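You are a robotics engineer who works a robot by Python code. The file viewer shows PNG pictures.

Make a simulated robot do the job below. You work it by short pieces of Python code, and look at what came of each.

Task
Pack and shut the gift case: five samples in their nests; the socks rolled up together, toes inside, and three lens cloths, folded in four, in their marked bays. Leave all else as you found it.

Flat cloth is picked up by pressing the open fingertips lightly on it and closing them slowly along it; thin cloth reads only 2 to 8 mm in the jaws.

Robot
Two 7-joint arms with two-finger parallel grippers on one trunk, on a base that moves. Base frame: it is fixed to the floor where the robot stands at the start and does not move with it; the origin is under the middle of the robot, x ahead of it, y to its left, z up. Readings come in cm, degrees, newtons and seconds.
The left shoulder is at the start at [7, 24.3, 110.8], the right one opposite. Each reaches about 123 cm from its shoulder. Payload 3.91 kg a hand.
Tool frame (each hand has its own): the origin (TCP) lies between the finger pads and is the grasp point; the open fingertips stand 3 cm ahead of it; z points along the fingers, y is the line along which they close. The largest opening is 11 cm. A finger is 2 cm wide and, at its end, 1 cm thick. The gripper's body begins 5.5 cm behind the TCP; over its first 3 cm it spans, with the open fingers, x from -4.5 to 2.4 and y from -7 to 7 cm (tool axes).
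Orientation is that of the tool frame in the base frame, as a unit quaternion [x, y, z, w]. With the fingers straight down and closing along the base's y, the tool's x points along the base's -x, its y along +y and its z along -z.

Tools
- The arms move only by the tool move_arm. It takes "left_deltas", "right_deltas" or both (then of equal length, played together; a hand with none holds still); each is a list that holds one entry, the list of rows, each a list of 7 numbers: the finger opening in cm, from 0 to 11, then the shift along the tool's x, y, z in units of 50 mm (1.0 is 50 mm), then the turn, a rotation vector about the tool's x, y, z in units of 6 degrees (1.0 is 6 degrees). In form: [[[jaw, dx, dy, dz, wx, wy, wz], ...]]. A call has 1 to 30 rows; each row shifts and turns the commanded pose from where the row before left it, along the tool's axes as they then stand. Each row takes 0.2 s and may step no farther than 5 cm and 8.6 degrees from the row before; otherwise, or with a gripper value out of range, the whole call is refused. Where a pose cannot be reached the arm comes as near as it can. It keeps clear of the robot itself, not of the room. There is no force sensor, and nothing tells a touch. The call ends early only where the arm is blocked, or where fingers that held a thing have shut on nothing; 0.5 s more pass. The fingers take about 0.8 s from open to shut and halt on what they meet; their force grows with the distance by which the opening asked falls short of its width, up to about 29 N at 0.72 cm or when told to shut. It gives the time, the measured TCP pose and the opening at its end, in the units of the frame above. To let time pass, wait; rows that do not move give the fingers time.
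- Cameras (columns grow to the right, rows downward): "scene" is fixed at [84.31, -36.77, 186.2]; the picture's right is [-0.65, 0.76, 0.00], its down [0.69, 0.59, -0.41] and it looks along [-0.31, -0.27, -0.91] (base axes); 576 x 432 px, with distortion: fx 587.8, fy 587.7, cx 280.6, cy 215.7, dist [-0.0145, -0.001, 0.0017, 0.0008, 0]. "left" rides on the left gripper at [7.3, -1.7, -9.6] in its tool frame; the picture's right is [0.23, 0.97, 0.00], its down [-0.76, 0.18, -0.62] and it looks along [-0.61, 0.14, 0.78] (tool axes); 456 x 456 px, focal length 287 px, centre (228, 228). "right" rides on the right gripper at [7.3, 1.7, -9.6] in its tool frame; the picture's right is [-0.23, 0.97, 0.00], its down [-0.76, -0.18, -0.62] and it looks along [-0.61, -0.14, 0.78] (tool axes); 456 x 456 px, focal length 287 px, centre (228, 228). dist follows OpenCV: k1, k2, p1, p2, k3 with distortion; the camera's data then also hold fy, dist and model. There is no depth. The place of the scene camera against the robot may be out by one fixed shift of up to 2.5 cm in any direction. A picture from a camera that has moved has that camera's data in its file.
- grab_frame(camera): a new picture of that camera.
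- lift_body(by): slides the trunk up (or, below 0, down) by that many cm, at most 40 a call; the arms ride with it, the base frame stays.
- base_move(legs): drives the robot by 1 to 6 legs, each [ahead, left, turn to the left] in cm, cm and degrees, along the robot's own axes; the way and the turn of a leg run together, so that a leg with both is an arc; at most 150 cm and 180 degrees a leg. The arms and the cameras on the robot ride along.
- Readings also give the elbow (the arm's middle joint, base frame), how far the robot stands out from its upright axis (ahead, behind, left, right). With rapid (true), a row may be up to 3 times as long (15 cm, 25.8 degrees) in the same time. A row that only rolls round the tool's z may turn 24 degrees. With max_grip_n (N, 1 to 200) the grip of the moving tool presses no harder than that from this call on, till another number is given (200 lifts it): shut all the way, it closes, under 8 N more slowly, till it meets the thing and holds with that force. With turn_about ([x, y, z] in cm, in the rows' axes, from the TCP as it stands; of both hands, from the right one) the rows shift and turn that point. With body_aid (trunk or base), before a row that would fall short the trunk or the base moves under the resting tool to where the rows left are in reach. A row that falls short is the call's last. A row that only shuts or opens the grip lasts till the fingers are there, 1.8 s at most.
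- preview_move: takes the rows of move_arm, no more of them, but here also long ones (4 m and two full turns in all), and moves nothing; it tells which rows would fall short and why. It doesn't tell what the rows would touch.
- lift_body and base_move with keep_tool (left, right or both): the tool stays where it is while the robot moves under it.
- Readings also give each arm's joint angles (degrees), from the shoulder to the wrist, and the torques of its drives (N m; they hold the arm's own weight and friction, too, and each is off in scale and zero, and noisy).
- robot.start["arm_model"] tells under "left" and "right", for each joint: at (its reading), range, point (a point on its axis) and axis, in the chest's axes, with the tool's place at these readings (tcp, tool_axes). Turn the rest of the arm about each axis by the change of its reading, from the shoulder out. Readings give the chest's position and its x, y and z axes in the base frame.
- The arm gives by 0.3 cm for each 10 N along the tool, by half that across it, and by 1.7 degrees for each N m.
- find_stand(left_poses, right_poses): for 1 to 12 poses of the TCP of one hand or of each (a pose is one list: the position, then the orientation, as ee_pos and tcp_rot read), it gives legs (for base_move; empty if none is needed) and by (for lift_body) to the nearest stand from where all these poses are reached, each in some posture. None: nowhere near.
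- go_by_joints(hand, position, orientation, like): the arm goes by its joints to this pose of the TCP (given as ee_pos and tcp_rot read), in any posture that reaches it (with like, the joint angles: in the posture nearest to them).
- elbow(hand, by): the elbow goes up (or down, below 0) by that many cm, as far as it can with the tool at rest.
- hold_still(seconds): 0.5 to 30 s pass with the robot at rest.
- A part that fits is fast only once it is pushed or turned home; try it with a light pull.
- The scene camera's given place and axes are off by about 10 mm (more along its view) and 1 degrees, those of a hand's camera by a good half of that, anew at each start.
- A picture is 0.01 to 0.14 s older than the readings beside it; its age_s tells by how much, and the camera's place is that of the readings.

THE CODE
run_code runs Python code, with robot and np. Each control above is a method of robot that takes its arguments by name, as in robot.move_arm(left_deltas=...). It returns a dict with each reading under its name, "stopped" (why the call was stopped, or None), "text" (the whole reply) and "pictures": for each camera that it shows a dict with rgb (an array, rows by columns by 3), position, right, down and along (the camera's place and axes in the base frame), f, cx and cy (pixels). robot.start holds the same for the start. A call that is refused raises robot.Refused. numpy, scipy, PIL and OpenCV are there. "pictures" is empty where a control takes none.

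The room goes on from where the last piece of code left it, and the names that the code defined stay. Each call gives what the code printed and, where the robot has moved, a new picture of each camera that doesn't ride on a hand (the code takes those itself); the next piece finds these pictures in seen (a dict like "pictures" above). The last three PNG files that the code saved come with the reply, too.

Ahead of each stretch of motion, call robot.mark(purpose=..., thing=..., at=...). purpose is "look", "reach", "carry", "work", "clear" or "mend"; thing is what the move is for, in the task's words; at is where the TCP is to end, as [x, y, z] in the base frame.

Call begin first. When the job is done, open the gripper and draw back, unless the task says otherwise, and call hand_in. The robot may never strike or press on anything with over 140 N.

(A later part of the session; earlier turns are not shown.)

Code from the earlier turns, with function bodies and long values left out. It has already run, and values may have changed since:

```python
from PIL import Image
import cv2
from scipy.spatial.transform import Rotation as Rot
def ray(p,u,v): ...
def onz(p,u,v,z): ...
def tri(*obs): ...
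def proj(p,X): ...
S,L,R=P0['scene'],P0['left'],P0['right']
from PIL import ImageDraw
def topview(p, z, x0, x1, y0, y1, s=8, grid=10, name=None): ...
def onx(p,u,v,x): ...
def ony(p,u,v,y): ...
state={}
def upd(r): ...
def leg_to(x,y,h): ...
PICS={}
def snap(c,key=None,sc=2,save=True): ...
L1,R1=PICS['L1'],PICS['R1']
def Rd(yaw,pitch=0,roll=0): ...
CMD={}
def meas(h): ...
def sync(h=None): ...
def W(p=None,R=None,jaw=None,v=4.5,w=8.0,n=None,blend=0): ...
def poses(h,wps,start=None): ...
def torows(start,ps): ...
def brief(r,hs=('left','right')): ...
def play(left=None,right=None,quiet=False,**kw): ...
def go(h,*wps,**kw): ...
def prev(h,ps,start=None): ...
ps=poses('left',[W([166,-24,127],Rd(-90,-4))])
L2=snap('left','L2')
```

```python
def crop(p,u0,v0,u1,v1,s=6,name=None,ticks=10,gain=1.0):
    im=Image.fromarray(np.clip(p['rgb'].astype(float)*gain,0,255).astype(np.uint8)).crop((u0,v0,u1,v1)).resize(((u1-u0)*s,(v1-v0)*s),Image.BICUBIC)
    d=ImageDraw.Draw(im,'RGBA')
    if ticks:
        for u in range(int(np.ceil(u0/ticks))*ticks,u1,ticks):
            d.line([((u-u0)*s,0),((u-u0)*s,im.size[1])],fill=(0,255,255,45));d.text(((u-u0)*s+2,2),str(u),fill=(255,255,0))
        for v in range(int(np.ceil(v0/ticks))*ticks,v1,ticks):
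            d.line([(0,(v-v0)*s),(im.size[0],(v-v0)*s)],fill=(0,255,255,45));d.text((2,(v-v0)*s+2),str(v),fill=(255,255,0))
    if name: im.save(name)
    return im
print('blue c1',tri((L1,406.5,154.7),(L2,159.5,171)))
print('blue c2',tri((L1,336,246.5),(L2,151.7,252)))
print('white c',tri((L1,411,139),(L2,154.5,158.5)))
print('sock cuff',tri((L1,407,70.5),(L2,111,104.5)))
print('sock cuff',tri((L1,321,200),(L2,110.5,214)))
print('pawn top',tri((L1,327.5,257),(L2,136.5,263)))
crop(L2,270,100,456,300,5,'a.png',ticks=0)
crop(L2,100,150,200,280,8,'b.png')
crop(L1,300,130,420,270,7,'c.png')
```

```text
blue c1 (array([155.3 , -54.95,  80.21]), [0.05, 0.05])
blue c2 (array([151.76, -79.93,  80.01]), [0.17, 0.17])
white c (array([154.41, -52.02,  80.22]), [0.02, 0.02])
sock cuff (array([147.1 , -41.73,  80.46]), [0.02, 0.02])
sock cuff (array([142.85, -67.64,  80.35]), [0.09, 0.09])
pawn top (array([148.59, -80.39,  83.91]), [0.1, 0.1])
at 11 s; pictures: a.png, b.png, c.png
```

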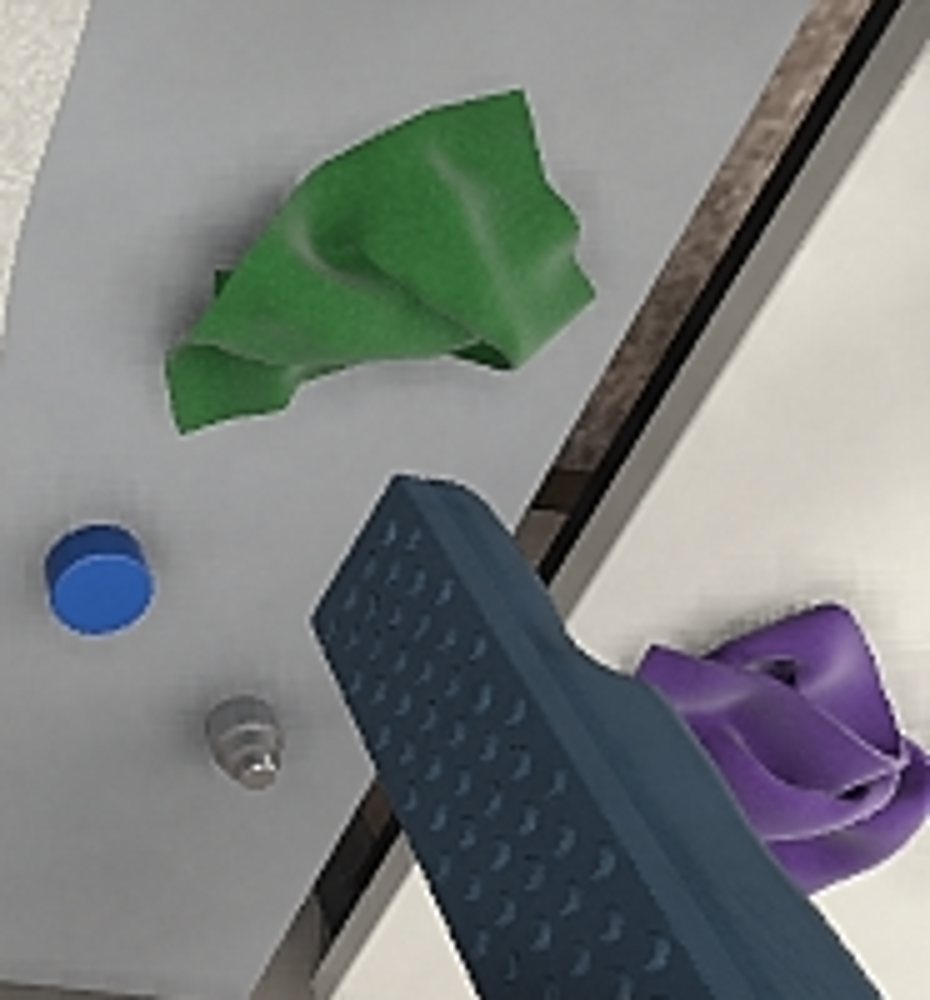

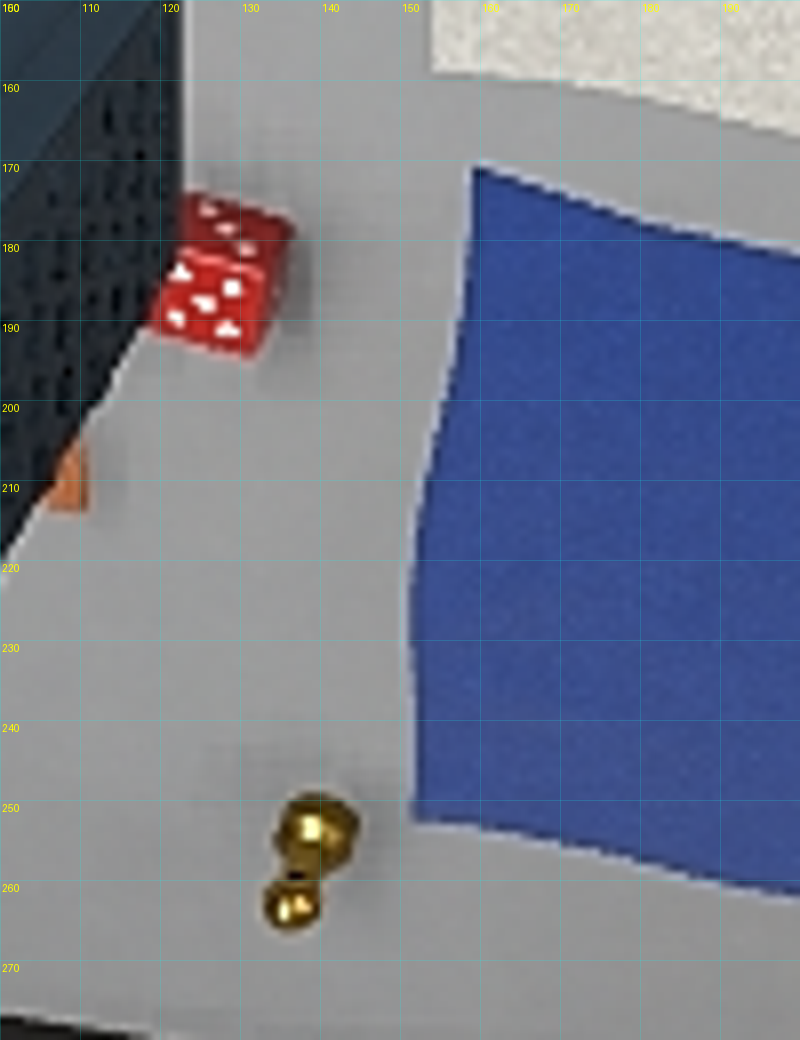

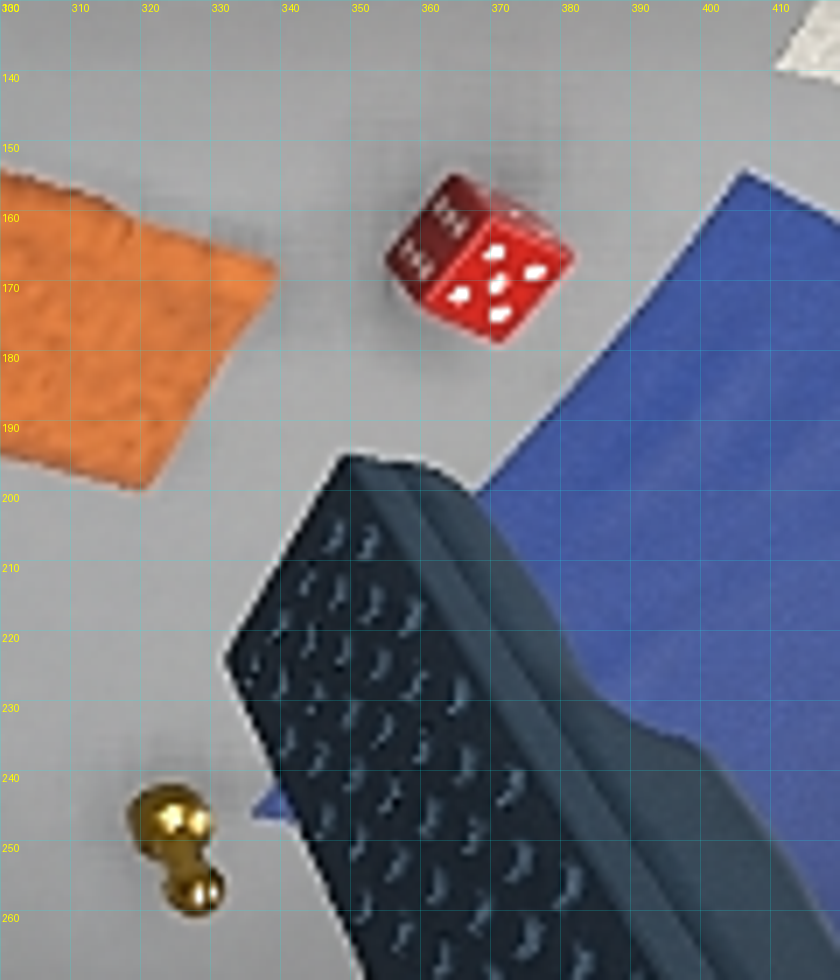

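```python
NOM={}
for h,p in (('left',L2),('right',R1)):
    P,Q=meas(h)
    C=np.stack([p['right'],p['down'],p['along']],1)
    NOM[h]=(Q.inv().apply(p['position']-P),Q.inv().as_matrix()@C)
    print(h,NOM[h][0].round(2),'\n',NOM[h][1].T.round(4))
    pts=[(x,y,3) for y in(-5.5,5.5) for x in (1,-1)]
    print(proj(p,P+Q.apply(pts)).round(1))
a=crop(L2,80,130,140,200,8,gain=1.8);b=crop(L2,320,180,380,250,8,gain=1.8)
c=crop(R1,95,195,155,265,8,gain=1.8);d=crop(R1,340,150,400,220,8,gain=1.8)
im=Image.new('RGB',(960,1120));im.paste(a,(0,0));im.paste(b,(480,0));im.paste(c,(0,560));im.paste(d,(480,560));im.save('a.png')
AM=robot.start['arm_model']
def fk(h,q,chest=None):
    m=AM[h];T=np.eye(4);pts=[];axs=[]
    for i in range(7):
        a=np.array(m['axis'][i]);a/=np.linalg.norm(a);p=np.array(m['point'][i])
        pts.append(T[:3,:3]@p+T[:3,3]);axs.append(T[:3,:3]@a)
        Rm=Rot.from_rotvec(a*np.radians(q[i]-m['at'][i])).as_matrix()
        Ti=np.eye(4);Ti[:3,:3]=Rm;Ti[:3,3]=p-Rm@p;T=T@Ti
    tcp=T[:3,:3]@np.array(m['tcp'])+T[:3,3];Rt=T[:3,:3]@np.array(m['tool_axes']).T
    cp,ca=chest if chest is not None else (np.array(state['chest position']),np.array(state['chest axes']).T)
    return cp+ca@tcp,Rot.from_matrix(ca@Rt),np.array([cp+ca@x for x in pts]),np.array([ca@x for x in axs])
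for h in('left','right'):
    t,Rt,pts,axs=fk(h,state[h+'_joint angles']);print(t.round(1),meas(h)[0],np.degrees((Rt.inv()*meas(h)[1]).as_rotvec()).round(1));print(pts.round(1))
```

```text
left [ 7.3  -1.69 -9.52] 
 [[ 2.272e-01  9.739e-01 -1.000e-04]
 [-7.611e-01  1.776e-01 -6.240e-01]
 [-6.076e-01  1.419e-01  7.814e-01]]
[[115.1 146.8]
 [115.5 184.3]
 [337.2 193.8]
 [320.6 224. ]]
right [ 7.32  1.7  -9.52] 
 [[-0.2283  0.9736 -0.0026]
 [-0.7605 -0.1799 -0.624 ]
 [-0.608  -0.1405  0.7814]]
[[118.2 194.4]
 [134.9 224.5]
 [340.  147.1]
 [339.6 184.5]]
[168.8 -31.1 127.4] [168.18 -31.81 127.13] [-0.3  0.4  0.1]
[[149.2  16.7 110.6]
 [157.9  16.3 110.6]
 [172.7  10.6 114. ]
 [205.7  -5.4 123.9]
 [195.5 -15.2 132.3]
 [168.9 -30.9 146.4]
 [168.9 -31.  140.9]]
[ 71.6 -11.9 120.5] [ 71.11 -12.58 119.93] [-0.2  0.4 -0. ]
[[118.1  18.2 110.7]
 [109.4  18.7 110.8]
 [ 97.4  25.5 119.2]
 [ 68.   38.1 139.9]
 [ 67.2  21.8 141.2]
 [ 71.7 -11.8 139.5]
 [ 71.7 -11.8 134. ]]
at 11 s; pictures: a.png
```

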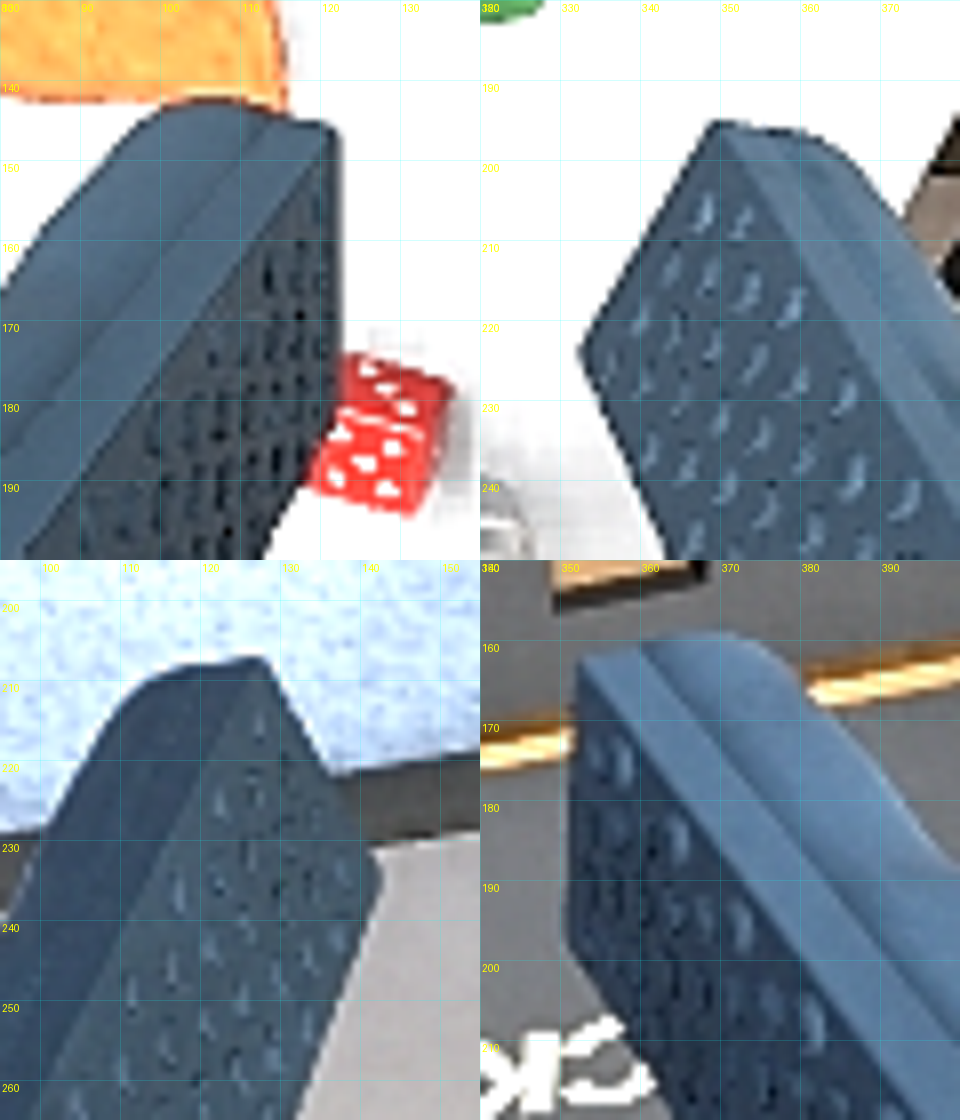

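```python
def pose7(p,R): return [float(x) for x in p]+[float(x) for x in R.as_quat()]
lp=[pose7([186.5,-63.5,83],Rd(-90)),pose7([195.5,-72.5,84],Rd(-90)),pose7([195.5,-72.5,100],Rd(-90)),pose7([74.5,-30,86],Rd(-93)),pose7([74.5,-30,100],Rd(-93)),pose7([176,-83,83],Rd(-90))]
rp=[pose7([114.5,-62,83],Rd(-110)),pose7([148,-79.5,84],Rd(-80)),pose7([148,-79.5,98],Rd(-80)),pose7([66,-30,86],Rd(-93)),pose7([152,-80,83],Rd(-90))]
print(robot.find_stand(left_poses=lp,right_poses=rp)['text'])
print(robot.find_stand(left_poses=lp)['text'])
print(robot.find_stand(right_poses=rp)['text'])
for tgt in ([195.5,-72.5,84],[82,-30,87],[74.5,-30,87]):
    print(tgt,prev('left',poses('left',[W([tgt[0],tgt[1],105],Rd(-93)),W(tgt)])))
for tgt in ([114.5,-62,83],[148,-57,83],[148,-79.5,84]):
    print(tgt,prev('right',poses('right',[W([110,-25,110]),W([tgt[0],tgt[1],100],Rd(-93)),W(tgt)])))
topview(L1,80,95,165,-90,-35,14,name='a.png',grid=5)
topview(L2,80,140,210,-90,-25,14,name='b.png',grid=5)
topview(R1,82,55,110,-60,-20,18,name='c.png',grid=5)
```

```text
legs: [[37.5, 7.5, 0.0], [0.0, 0.0, -30.0]]
by: 0.0
legs: [[15.0, 0.0, 0.0], [0.0, 0.0, -15.0]]
by: 0.0
legs: [[22.5, 7.5, 0.0]]
by: 0.0
[195.5, -72.5, 84] left hand would fall short: row 11, 12 (row 11: joint 7 at its end (1 is at the shoulder); short by 1.3 cm and 0.0 degrees; another posture of the arm reaches the last pose; with body_aid the robot looks for a place from which the rows are in reach)
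[82, -30, 87] every row is in reach
[74.5, -30, 87] left hand would fall short: row 21, 22 (row 21: the arm would meet the robot's body; short by 3.1 cm and 0.0 degrees; no clear posture reaches the last pose from here; it does with the base -7.1 cm ahead and -7.1 to the left; it does with the tool turned by [2.0, 30.0, 0.0] degrees about the base axes; with body_aid the robot looks for a place from which the rows are in reach)
[114.5, -62, 83] right hand would fall short: row 19, 20, 21, 22, 23 (row 19: joint 1, 2 at its end (1 is at the shoulder); short by 2.5 cm and 0.0 degrees; another posture of the arm reaches the last pose; with body_aid the robot looks for a place from which the rows are in reach)
[148, -57, 83] right hand would fall short: row 16, 17, 18, 19, 20, 21, 22, 23, 24, 25, 26 (row 16: joint 1, 2 at its end (1 is at the shoulder); short by 2.1 cm and 0.0 degrees; another posture of the arm reaches the last pose; with body_aid the robot looks for a place from which the rows are in reach)
[148, -79.5, 84] right hand would fall short: row 16, 17, 18, 19, 20, 21, 22, 23, 24, 25, 26, 27, 28, 29 (row 16: joint 1, 2 at its end (1 is at the shoulder); short by 0.7 cm and 0.0 degrees; no clear posture reaches the last pose from here; it does with the base 10.0 cm ahead and 0.0 to the left; with body_aid the robot looks for a place from which the rows are in reach)
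at 11 s; pictures: scene, a.png, b.png, c.png
```

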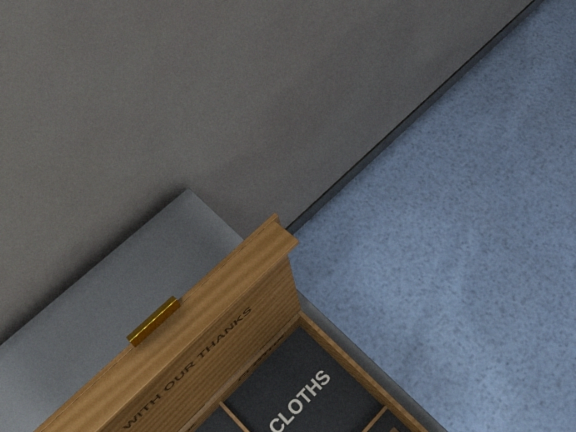

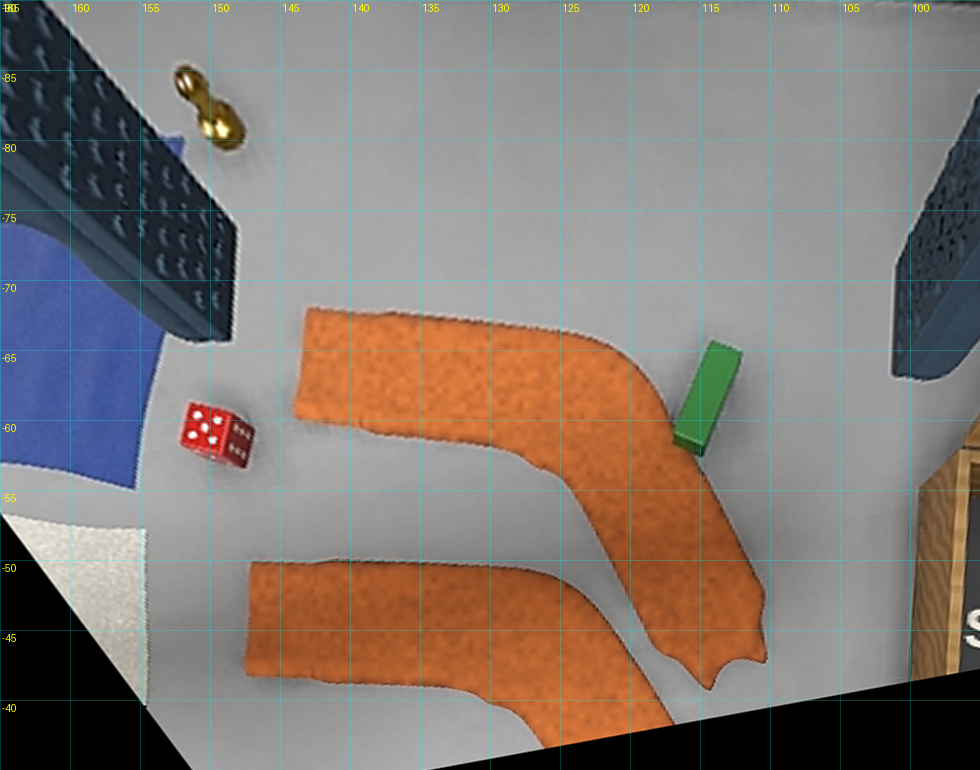

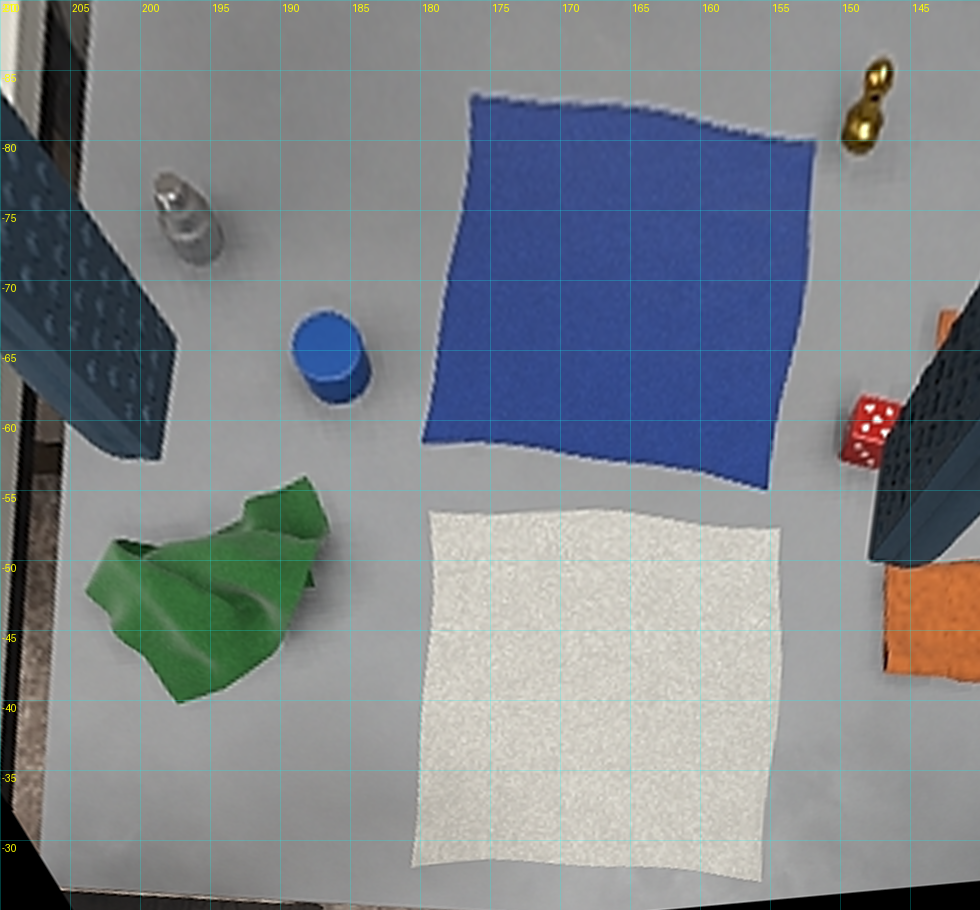

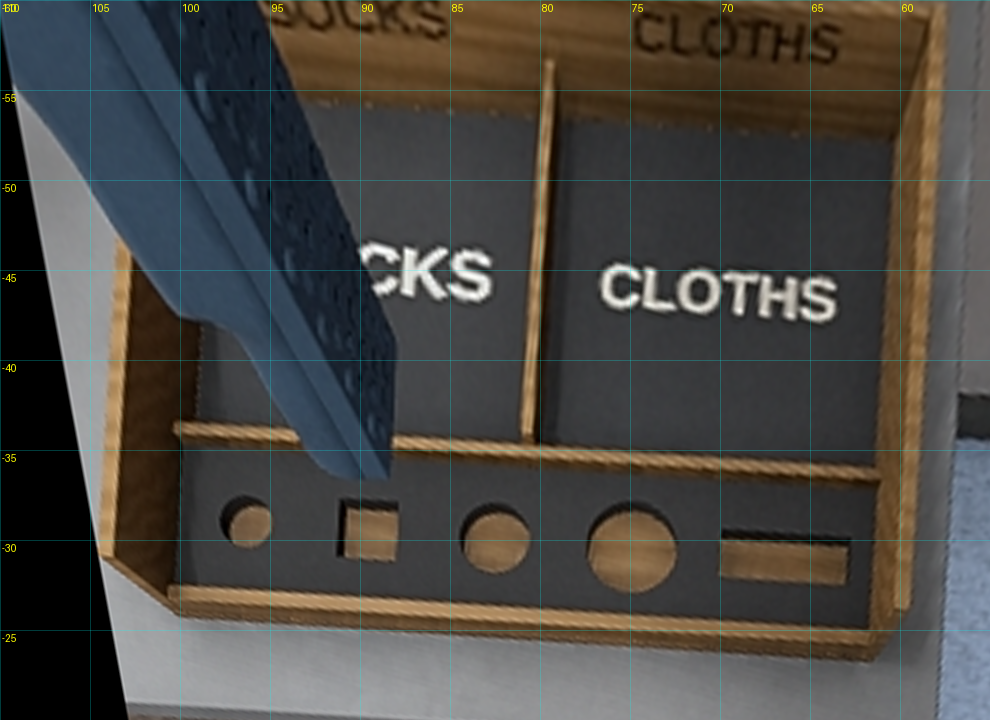

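```python
from scipy.optimize import least_squares
LIM=np.array(AM['left']['range'])
_ax={h:np.array([np.array(a)/np.linalg.norm(a) for a in AM[h]['axis']]) for h in AM}
_pt={h:np.array(AM[h]['point']) for h in AM}
_K={h:[np.array([[0,-a[2],a[1]],[a[2],0,-a[0]],[-a[1],a[0],0]]) for a in _ax[h]] for h in AM}
def chest_of(x,y,hd,z=110.68):
    ca=Rot.from_euler('z',hd,degrees=True).as_matrix()@np.array(robot.start['chest axes']).T
    off=Rot.from_euler('z',hd,degrees=True).apply([0.99-0.8,-0.27-0.0,0])
    return np.array([x,y,z])+Rot.from_euler('z',hd,degrees=True).apply([0.8,-0.77,0]),ca
def cur_chest(): return np.array(state['chest position']),np.array(state['chest axes']).T
def fkj(h,q,chest):
    Rm=chest[1].copy();t=chest[0].copy();pts=np.zeros((7,3));axs=np.zeros((7,3))
    dq=np.radians(np.array(q)-AM[h]['at'])
    for i in range(7):
        pts[i]=Rm@_pt[h][i]+t;axs[i]=Rm@_ax[h][i];K=_K[h][i]
        Ri=np.eye(3)+np.sin(dq[i])*K+(1-np.cos(dq[i]))*K@K
        Rm=Rm@Ri;t=pts[i]-Rm@_pt[h][i]
    tcp=Rm@np.array(AM[h]['tcp'])+t;Rt=Rm@np.array(AM[h]['tool_axes']).T
    J=np.vstack([np.cross(axs,tcp-pts).T,axs.T*20])
    return tcp,Rt,J,pts
MID=LIM.mean(1);HALF=(LIM[:,1]-LIM[:,0])/2
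def ik(h,p,R,q0,chest,null=0.0,it=60):
    q=np.array(q0,float);Rg=R.as_matrix()
    for k in range(it):
        t,Rt,J,pts=fkj(h,q,chest)
        e=np.concatenate([p-t,20*Rot.from_matrix(Rg@Rt.T).as_rotvec()])
        n=np.linalg.norm(e)
        if n<0.02 and (null==0 or k>it*0.7): break
        ee=e*min(1,15/max(n,1e-9));Ji=J.T@np.linalg.inv(J@J.T+1.0*np.eye(6));d=Ji@ee
        if null and k<it*0.7:
            x=(q-MID)/HALF;g=-(x**5)*null;g=g-Ji@(J@g);d=d+np.clip(g,-.15,.15)
        q=np.clip(q+np.degrees(d),LIM[:,0],LIM[:,1])
    return q,n,pts
def sols(h,p,R,chest,N=24,seed=0):
    rng=np.random.default_rng(seed);out=[]
    for i in range(N):
        q,n,pts=ik(h,np.array(p,float),R,LIM[:,0]+rng.random(7)*2*HALF,chest,null=1.0,it=80)
        if n<0.1:
            m=np.min(np.minimum(q-LIM[:,0],LIM[:,1]-q))
            if not any(np.abs(q-o[1]).max()<25 for o in out): out.append((m,q,pts[3]))
    return sorted(out,key=lambda x:-x[0])
np.set_printoptions(suppress=True,linewidth=170)
for st in [(152,7,-93,110.7),(152,7,-93,125)]:
    ch=chest_of(*st);print('stand',st)
    for nm,p,yaw in [('nest5',[66,-29,86],-93),('nest1',[96,-31,86],-93),('bar',[114.5,-61,83],-110),('pawn',[148.5,-80,84],-75),('bottle',[195.5,-72.5,85],-60),('cloth',[156,-30,83],-90)]:
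        for m,q,e in sols('right',p,Rd(yaw),ch,N=12)[:3]: print(nm,round(m),q.round(0),e.round(0))
```

```text
stand (152, 7, -93, 110.7)
nest5 36 [103.  13. 105. 106.  82.  70.  64.] [109. -49. 122.]
nest5 35 [  98.   12.  101.  106.  -94.  -75. -117.] [110. -50. 118.]
nest5 34 [ 46. 113. -69. 106. 101. -66.  -6.] [ 77.  16. 124.]
nest1 7 [118. -13. 121. 137.  87.  54.  64.] [133. -47. 134.]
nest1 7 [ 116.  -14.  120.  137.  -92.  -56. -116.] [134. -48. 132.]
nest1 7 [ 28. 111. -48. 137.  90. -64.  34.] [ 76.   9. 127.]
bar 31 [  85.   61.  -93.  113.  -95.   84. -112.] [ 80. -25. 108.]
bar 30 [ 81.  62. -89. 112.  84. -85.  68.] [ 80. -25. 107.]
bar 12 [ -53.  135.   30.  113.  -75.   53. -114.] [ 88. -30. 132.]
pawn 34 [  90.   20.  -99.   80.  -88.   81. -138.] [109. -50. 110.]
pawn 30 [ 87.  21. -94.  80.  88. -85.  42.] [109. -50. 108.]
cloth 5 [  94.   17. -106.  139.  -99.   77.  -60.] [112. -51. 113.]
stand (152, 7, -93, 125)
nest5 41 [ 34. 106. -72. 102.  98. -52.  -4.] [ 75.  10. 136.]
nest5 36 [ 88.  14. 111. 102.  96.  70.  63.] [108. -50. 122.]
nest5 34 [  80.   11.  105.  102.  -78.  -79. -116.] [111. -49. 115.]
nest1 12 [ 20. 101. -55. 132.  73. -58.  40.] [ 73.   4. 132.]
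nest1 12 [ -14.  112.  -29.  132. -105.   44. -134.] [ 76.  -4. 142.]
nest1 12 [100. -11. 127. 132. 107.  58.  58.] [132. -52. 132.]
bar 36 [  71.   59.  -92.  108. -105.   76. -112.] [ 81. -26. 115.]
bar 36 [ 65.  59. -84. 108.  73. -79.  67.] [ 81. -25. 112.]
bar 0 [ -66.  140.   27.  108.  -82.   41. -110.] [ 92. -37. 140.]
pawn 33 [  81.   18. -100.   76.  -96.   75. -139.] [111. -50. 116.]
cloth 11 [  76.   19. -111.  133. -117.   81.  -64.] [111. -49. 111.]
at 11 s; pictures: none, as the robot has not moved
```

```python
def track(h,ps,q0,chest,null=0.3):
    q=np.array(q0,float);out=[]
    for P,Q,_ in ps:
        q,n,pts=ik(h,P,Q,q,chest,null=null,it=12);out.append((q.copy(),n,pts))
    return out
def ride(h,st):
    ch=chest_of(*st);c0=cur_chest();P,Q=meas(h)
    Rm=ch[1]@c0[1].T
    return (ch[0]+Rm@(P-c0[0]),Rot.from_matrix(Rm)*Q,11)
for st in [(124,10,-106,110.7),(124,10,-106,122)]:
    ch=chest_of(*st);s=ride('left',st);q=state['left_joint angles'];print('stand',st,s[0].round(1))
    for nm,p,yaw in [('puck',[186,-63.5,84],-90),('n4',[74.5,-29.5,85],-183),('bottle',[195.5,-72.5,85],-90),('n3',[82,-30,86],-183),('pawn',[148.5,-80,84],-110),('n1',[96,-31,86],-183),('die',[148.5,-58,84],-102),('n2',[89,-30.5,86],-183),('bar',[114.5,-61,83],-110),('n5',[66,-29,85],-183)]:
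        ps=poses('left',[W([s[0][0],s[0][1],100]),W([p[0],p[1],100],Rd(yaw)),W(p)],start=s)
        tr=track('left',ps,q,ch);q=tr[-1][0];s=ps[-1]
        print(nm,round(max(t[1] for t in tr),2),q.round(0),tr[-1][2][3].round(0))
print(robot.find_stand(left_poses=[pose7([186,-63.5,84],Rd(-90)),pose7([195.5,-72.5,85],Rd(-90)),pose7([66,-29,85],Rd(-183)),pose7([66,-29,98],Rd(-183)),pose7([96,-31,86],Rd(-183)),pose7([148.5,-80,84],Rd(-110))])['text'])
```

```text
stand (124, 10, -106, 110.7) [144.  -52.6 127.2]
puck 0.01 [  37.   99.  -53.   99.  -85.   74. -162.] [197. -17. 117.]
n4 44.18 [ -66.  147.   65.  116.  -83.   54. -138.] [159. -53. 128.]
bottle 42.7 [ -21.   96.    6.   77.  -81.   76. -172.] [195. -24. 115.]
n3 36.02 [ -66.  147.   66.  120.  -83.   57. -141.] [159. -53. 129.]
pawn 34.59 [ -57.  130.   31.   93.  -68.   59. -158.] [175. -45. 128.]
n1 22.02 [ -66.  147.   66.  128.  -86.   61. -143.] [159. -53. 129.]
die 20.45 [ -38.  120.   16.  124.  -83.   56. -129.] [184. -36. 131.]
n2 28.92 [ -66.  147.   66.  124.  -85.   59. -142.] [159. -53. 129.]
bar 27.4 [ -66.  147.   49.  110.  -78.   57. -115.] [159. -53. 128.]
n5 53.11 [ -66.  147.   65.  112.  -81.   52. -137.] [159. -53. 128.]
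stand (124, 10, -106, 122) [144.  -52.6 138.5]
puck 0.01 [  36.   94.  -61.   96.  -89.   65. -161.] [197. -19. 124.]
n4 0.01 [  85.  -10. -105.   93.  -96.   76. -153.] [118. -50. 116.]
bottle 1.52 [  48.   86.  -65.   74.  -88.   73. -172.] [195. -25. 118.]
n3 1.39 [  88.   -3. -107.  103.  -96.   75. -150.] [124. -53. 119.]
pawn 0.01 [  78.   61.  -93.   90.  -96.   76. -154.] [181. -44. 115.]
n1 0.01 [  90.   10. -111.  120. -100.   72. -146.] [136. -57. 121.]
die 0.01 [  67.   75.  -87.  121. -105.   77. -129.] [190. -33. 116.]
n2 0.01 [  89.    3. -109.  112.  -98.   73. -147.] [130. -55. 120.]
bar 0.01 [  81.   38. -101.  107. -102.   76. -114.] [162. -54. 114.]
n5 0.01 [  82.  -18. -103.   79.  -96.   79. -159.] [112. -46. 114.]
legs: [[15.0, -7.5, 0.0], [0.0, 0.0, -15.0]]
by: 0.0
at 11 s; pictures: scene
```

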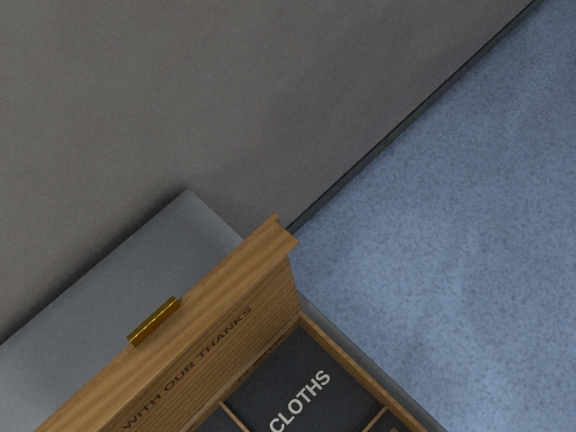

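```python
def shot(h,key,save=True):
    r=robot.grab_frame(camera=h);upd(r) if 'left_ee_pos' in r else None
    p=dict(r['pictures'][h]);P,Q=meas(h);p['hand']=h;p['P']=P;p['Q']=Q;p['gap']=state[h+'_finger_gap']
    p['raw']={k:np.array(p[k]) for k in('position','right','down','along')}
    PICS[key]=p;fix(p)
    if save: Image.fromarray(p['rgb']).rotate(0).resize((912,912),Image.LANCZOS).save(f'{h}.png')
    return p
CAL={'left':np.zeros(6),'right':np.zeros(6)}
def fix(p,c=None):
    c=CAL[p['hand']] if c is None else c
    C=np.stack([p['raw']['right'],p['raw']['down'],p['raw']['along']],1)
    u,_,vt=np.linalg.svd(C);C=u@vt
    C2=C@Rot.from_rotvec(np.radians(c[3:])).as_matrix()
    p['position']=p['raw']['position']+C@c[:3];p['right'],p['down'],p['along']=C2.T
    return p
for k,h in (('L0','left'),('L1','left'),('L2','left'),('R0','right'),('R1','right')):
    p=PICS[k];p['hand']=h;p['raw']={k:np.array(p[k]) for k in('position','right','down','along')}
print(robot.grab_frame(camera='left').keys())
print(onz(L2,290,218,82.3),onz(L2,290,213,80))
ps=poses('left',[W([186,-63.3,97],Rd(-65),jaw=7.5)])
print(prev('left',ps+poses('left',[W([186,-63.3,84])],start=ps[-1])))
```

```text
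dict_keys(['stopped', 'text', 'taken', 'pictures'])
[185.71860624 -63.2851157   82.3       ] [186.14680832 -63.4471317   80.        ]
every row is in reach
at 11 s; pictures: scene
```

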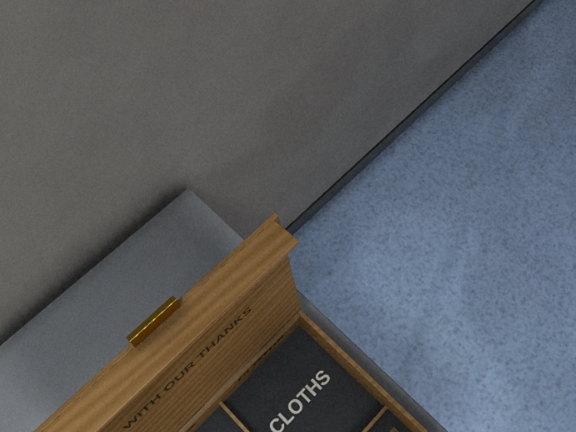

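```python
robot.mark(purpose='reach',thing='blue round sample',at=[186,-63.3,84.2])
play(left=ps)
L3=shot('left','L3')
print(proj(L3,[[186,-63.3,82.3],[186,-63.3,80]]))
```

```text
t=14.5 left: pos [186.02 -63.33  96.97] err [ 0.02 -0.03 -0.03] rot err [ 0.  0. -0.] gap 7.5 elbow [201.6, -15.0, 115.61] q [100.7, 61.2, -99.5, 81.0, -85.0, 90.3, -132.7]
[[227.54619854 114.62674948]
 [227.58752124 106.4045399 ]]
at 15 s; pictures: scene, left.png
```

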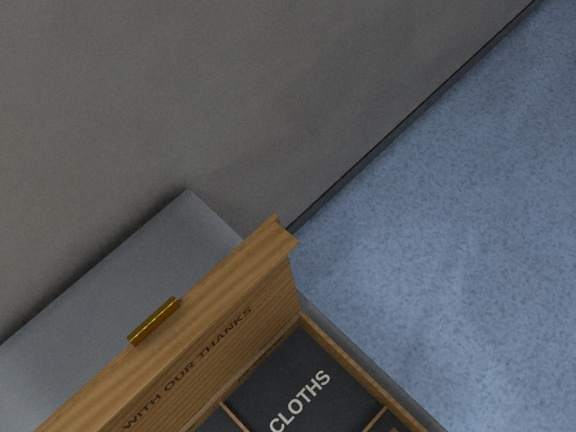

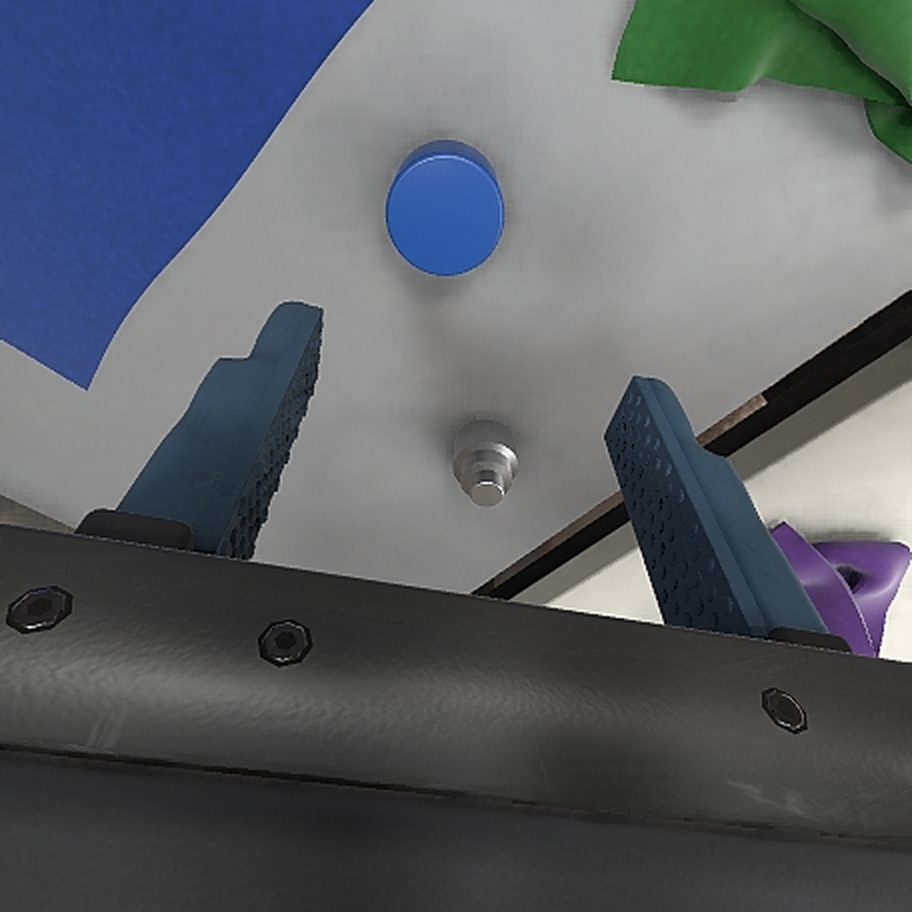

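```python
def sheet(items,name='a.png',r=10,s=12,cols=4,gain=1.0,mark=True):
    n=len(items);rows=(n+cols-1)//cols;Wd=2*r*s
    im=Image.new('RGB',(cols*(Wd+4),rows*(Wd+4)))
    for i,(k,u,v) in enumerate(items):
        p=PICS[k];M=np.array([[1/s,0,u-r-0.5+0.5/s],[0,1/s,v-r-0.5+0.5/s]])
        t=cv2.warpAffine(p['rgb'],M,(Wd,Wd),flags=cv2.INTER_CUBIC|cv2.WARP_INVERSE_MAP)
        t=Image.fromarray(np.clip(t.astype(float)*gain,0,255).astype(np.uint8));d=ImageDraw.Draw(t,'RGBA');c=Wd/2
        if mark:
            d.line([(c-14,c),(c-4,c)],fill='red');d.line([(c+4,c),(c+14,c)],fill='red');d.line([(c,c-14),(c,c-4)],fill='red');d.line([(c,c+4),(c,c+14)],fill='red')
        d.text((2,2),f'{k} {u:.1f},{v:.1f}',fill=(255,255,0))
        im.paste(t,((i%cols)*(Wd+4),(i//cols)*(Wd+4)))
    im.save(name)
OBS={'b1':[('L1',406.3,154.5),('L2',159.2,170.7)],'b2':[('L1',335.5,246.7),('L2',151.6,252.4)],'w1':[('L1',410.6,139.7),('L2',154,158.9)],
 'b3':[('L2',240.3,266.7),('L3',44.5,194.7)],'g1':[('L2',306,186.7),('L3',306,39.3)],'bt':[('L2',321.7,254.3),('L3',243.7,246.3)],'pk':[('L2',290,218.6),('L3',222.3,107.5)],
 's1':[('L1',407,70.5),('L2',111,104.5)],'s2':[('L1',320.7,200),('L2',110.7,214)],'die5':[('L1',371,170.6),('L2',125.4,187.8)]}
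FING=[('L2',122.3,145.3,1,-1),('L2',122.8,182,-1,-1),('L2',349,194.7,1,1),('L2',332,224,-1,1),('L3',161.5,154,1,-1),('L3',159,189.5,-1,-1),('L3',317,187.7,1,1),('L3',302,218.3,-1,1)]
sheet([o for v in OBS.values() for o in v],'a.png')
sheet([f[:3] for f in FING],'b.png',gain=1.5)
```

```text
at 15 s; pictures: a.png, b.png
```

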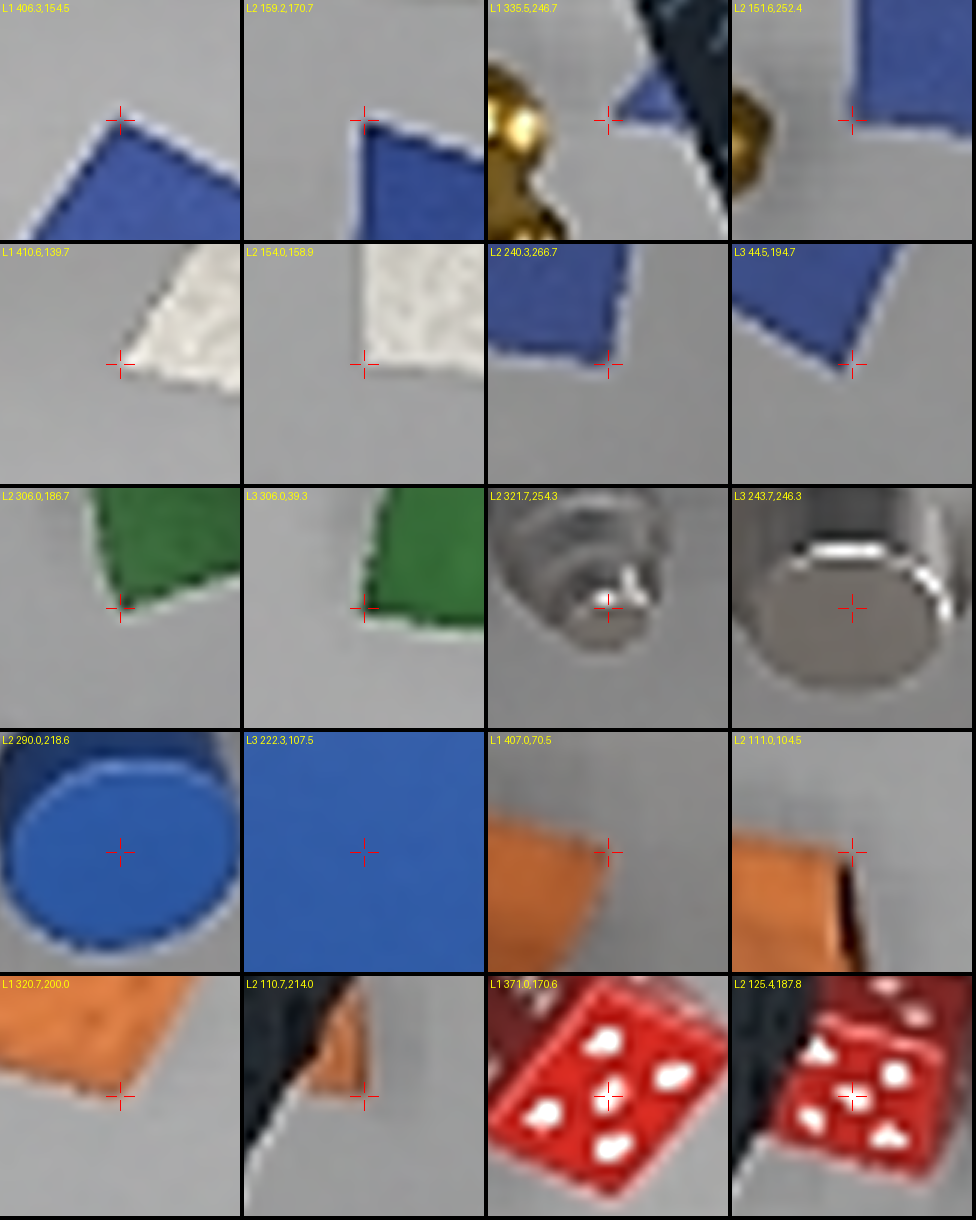

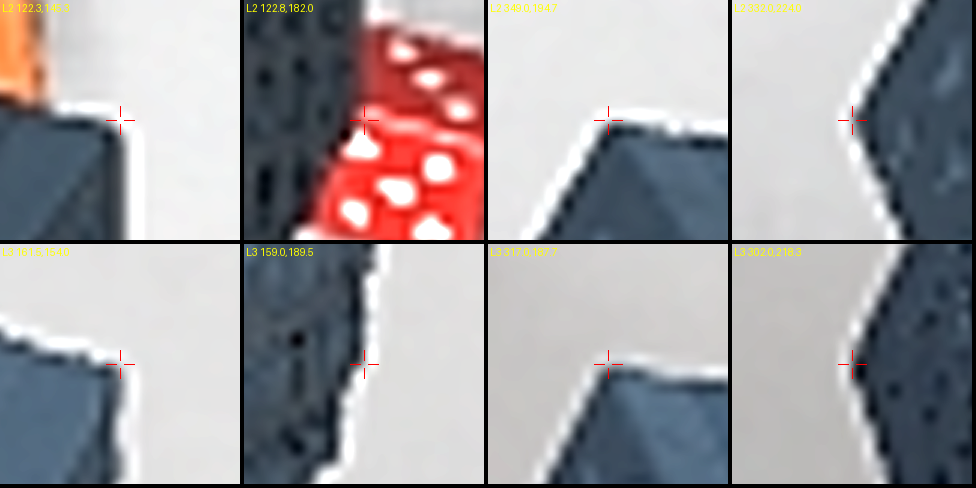

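```python
OBS['bt'][0]=('L2',321.4,255.3);OBS['pk'][0]=('L2',290.3,219.0);OBS['b3'][1]=('L3',44.2,195.3);OBS['b3'][0]=('L2',240.2,267.2)
# tool pose of the older pictures from their told camera pose
def toolpose_from_raw(p):
    C=np.stack([p['raw']['right'],p['raw']['down'],p['raw']['along']],1);t,Cn=NOM[p['hand']]
    Q=Rot.from_matrix(C@Cn.T);return p['raw']['position']-Q.apply(t),Q
NOM['left']=(np.array([7.3,-1.7,-9.56]),NOM['left'][1]);NOM['right']=(np.array([7.3,1.7,-9.56]),NOM['right'][1])
print(L3['Q'].inv().apply(L3['raw']['position']-L3['P']))
for k in('L0','L1','L2','R0','R1'):
    PICS[k]['P'],PICS[k]['Q']=toolpose_from_raw(PICS[k]);PICS[k]['gap']=10.99
FING+=[('R1',127.7,207,1,-1),('R1',143,235,-1,-1),('R1',352,162,1,1),('R1',350.7,199,-1,1)]
PTS={};FLAT=['b1','b2','w1','b3']
def BA(verbose=True):
    names=[n for n in OBS if len(OBS[n])>=2];keys=set(o[0] for n in names for o in OBS[n])|set(f[0] for f in FING)
    X0=[tri(*[(PICS[k],u,v) for k,u,v in OBS[n]])[0] for n in names]
    def res(x,split=False):
        cal={'left':x[:6],'right':x[6:12]};fw,fz,fg,zt=x[12:16];X=x[16:].reshape(-1,3)
        ps={k:fix(dict(PICS[k]),cal[PICS[k]['hand']]) for k in keys};r=[];lab=[]
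        for n,Xi in zip(names,X):
            for k,u,v in OBS[n]: r+=list((proj(ps[k],Xi)[0]-(u,v))/0.5);lab.append((n,k))
        for k,u,v,sx,sy in FING:
            p=ps[k];Pp,Qq=toolpose_from_raw(p);Xi=Pp+Qq.apply([sx*fw,sy*(p['gap']/2+fg),fz]);r+=list((proj(p,Xi)[0]-(u,v))/0.8);lab.append(('f',k))
        if split: return lab,np.array(r).reshape(-1,2)
        r+=[(Xi[2]-zt)/0.05 for n,Xi in zip(names,X) if n in FLAT]
        r+=list(x[:3]/0.4)+list(x[3:6]/0.5)+list(x[6:9]/0.4)+list(x[9:12]/0.5)+[(fw-1)/0.1,(fz-3)/0.1,fg/0.05]
        return np.array(r)
    x0=np.concatenate([CAL['left'],CAL['right'],[1,3,0,80],np.ravel(X0)])
    s=least_squares(res,x0,loss='soft_l1',f_scale=2);x=s.x;sd=np.sqrt(np.diag(np.linalg.inv(s.jac.T@s.jac)))
    CAL['left']=x[:6].copy();CAL['right']=x[6:12].copy()
    for n,Xi in zip(names,x[16:].reshape(-1,3)): PTS[n]=Xi
    for p in PICS.values():
        if 'hand' in p: fix(p)
    if verbose:
        print('cal',x[:16].round(2));print('sd ',sd[:16].round(2))
        lab,r=res(x,True);print('rms',np.sqrt((r**2).mean()).round(2),[(l,rr.round(1)) for l,rr in zip(lab,r) if np.abs(rr).max()>2])
        print({n:PTS[n].round(2).tolist() for n in names})
BA()
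def circ(c,r,z,n=60):
    a=np.linspace(0,2*np.pi,n);return np.stack([c[0]+r*np.cos(a),c[1]+r*np.sin(a),np.full(n,z)],1)
def overlay(p,curves,box=None,s=6,name='a.png',gain=1.0):
    if box is None:
        uv=np.vstack([proj(p,c) for c in curves]);box=(int(max(0,uv[:,0].min()-15)),int(max(0,uv[:,1].min()-15)),int(min(p['rgb'].shape[1],uv[:,0].max()+15)),int(min(p['rgb'].shape[0],uv[:,1].max()+15)))
    s=min(s,max(1,1100//max(box[2]-box[0],box[3]-box[1])))
    im=crop(p,*box,s=s,ticks=0,gain=gain);d=ImageDraw.Draw(im)
    for i,c in enumerate(curves):
        uv=(proj(p,c)-box[:2])*s;d.line([tuple(x) for x in uv],fill=['red','yellow','cyan','magenta','lime'][i%5],width=1)
    if name: im.save(name)
    return im
c=PTS['pk'];overlay(L3,[circ(c,2.3,c[2]),circ(c,2.3,80)],s=10)
```

```text
[ 7.29201077 -1.65259761 -9.54      ]
cal [-0.38 -0.    0.28  0.01 -0.28 -0.26 -0.43 -0.61  0.01  0.21 -0.23 -0.49  0.97  2.97  0.04 79.91]
sd  [0.03 0.07 0.14 0.13 0.09 0.07 0.14 0.14 0.13 0.49 0.48 0.23 0.02 0.1  0.04 0.18]
rms 0.37 []
{'b1': [154.47, -55.18, 79.91], 'b2': [150.94, -80.23, 79.9], 'w1': [153.58, -52.4, 79.92], 'b3': [175.71, -83.34, 79.9], 'g1': [187.38, -56.11, 79.71], 'bt': [194.81, -72.67, 84.2], 'pk': [184.96, -63.51, 82.39], 's1': [146.32, -42.0, 80.24], 's2': [142.09, -67.96, 80.1], 'die5': [147.61, -58.42, 82.82]}
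at 15 s; pictures: a.png
```

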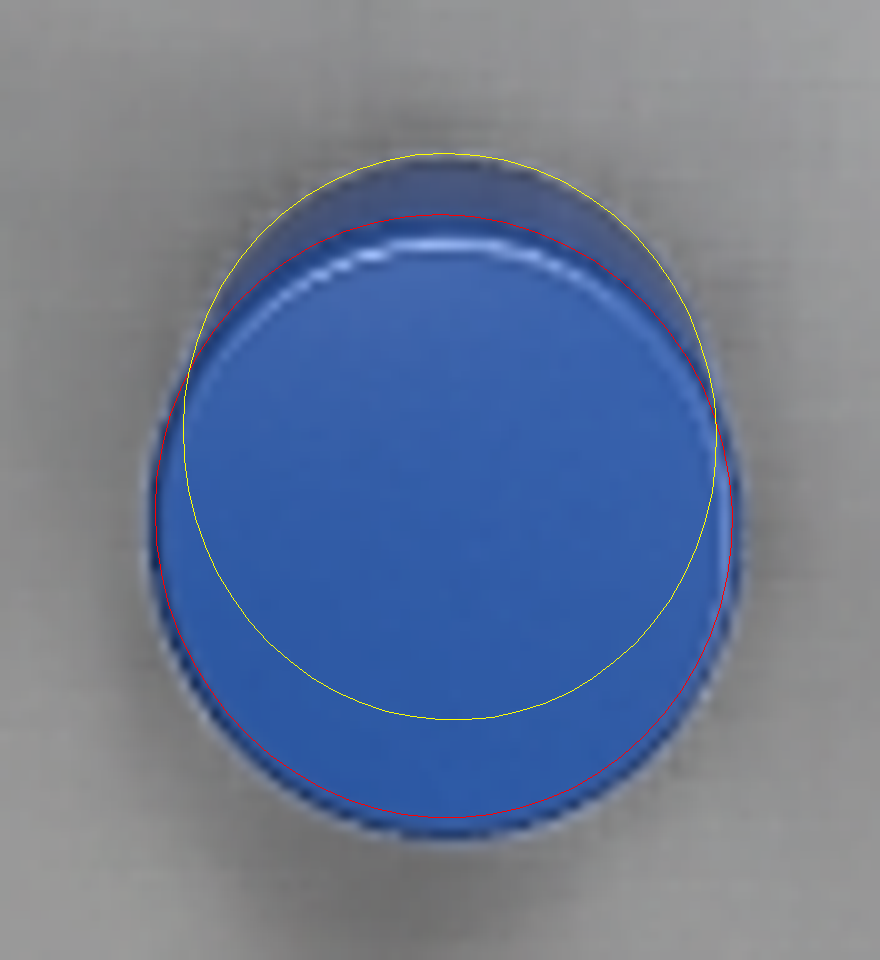

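```python
crop(PICS['R1'],180,90,456,220,4,'a.png',gain=1.3)
crop(PICS['L0'],70,0,170,220,5,'b.png',gain=1.3)
crop(PICS['R0'],290,140,456,320,6,'c.png',gain=1.3)
```

```text
at 15 s; pictures: a.png, b.png, c.png
```

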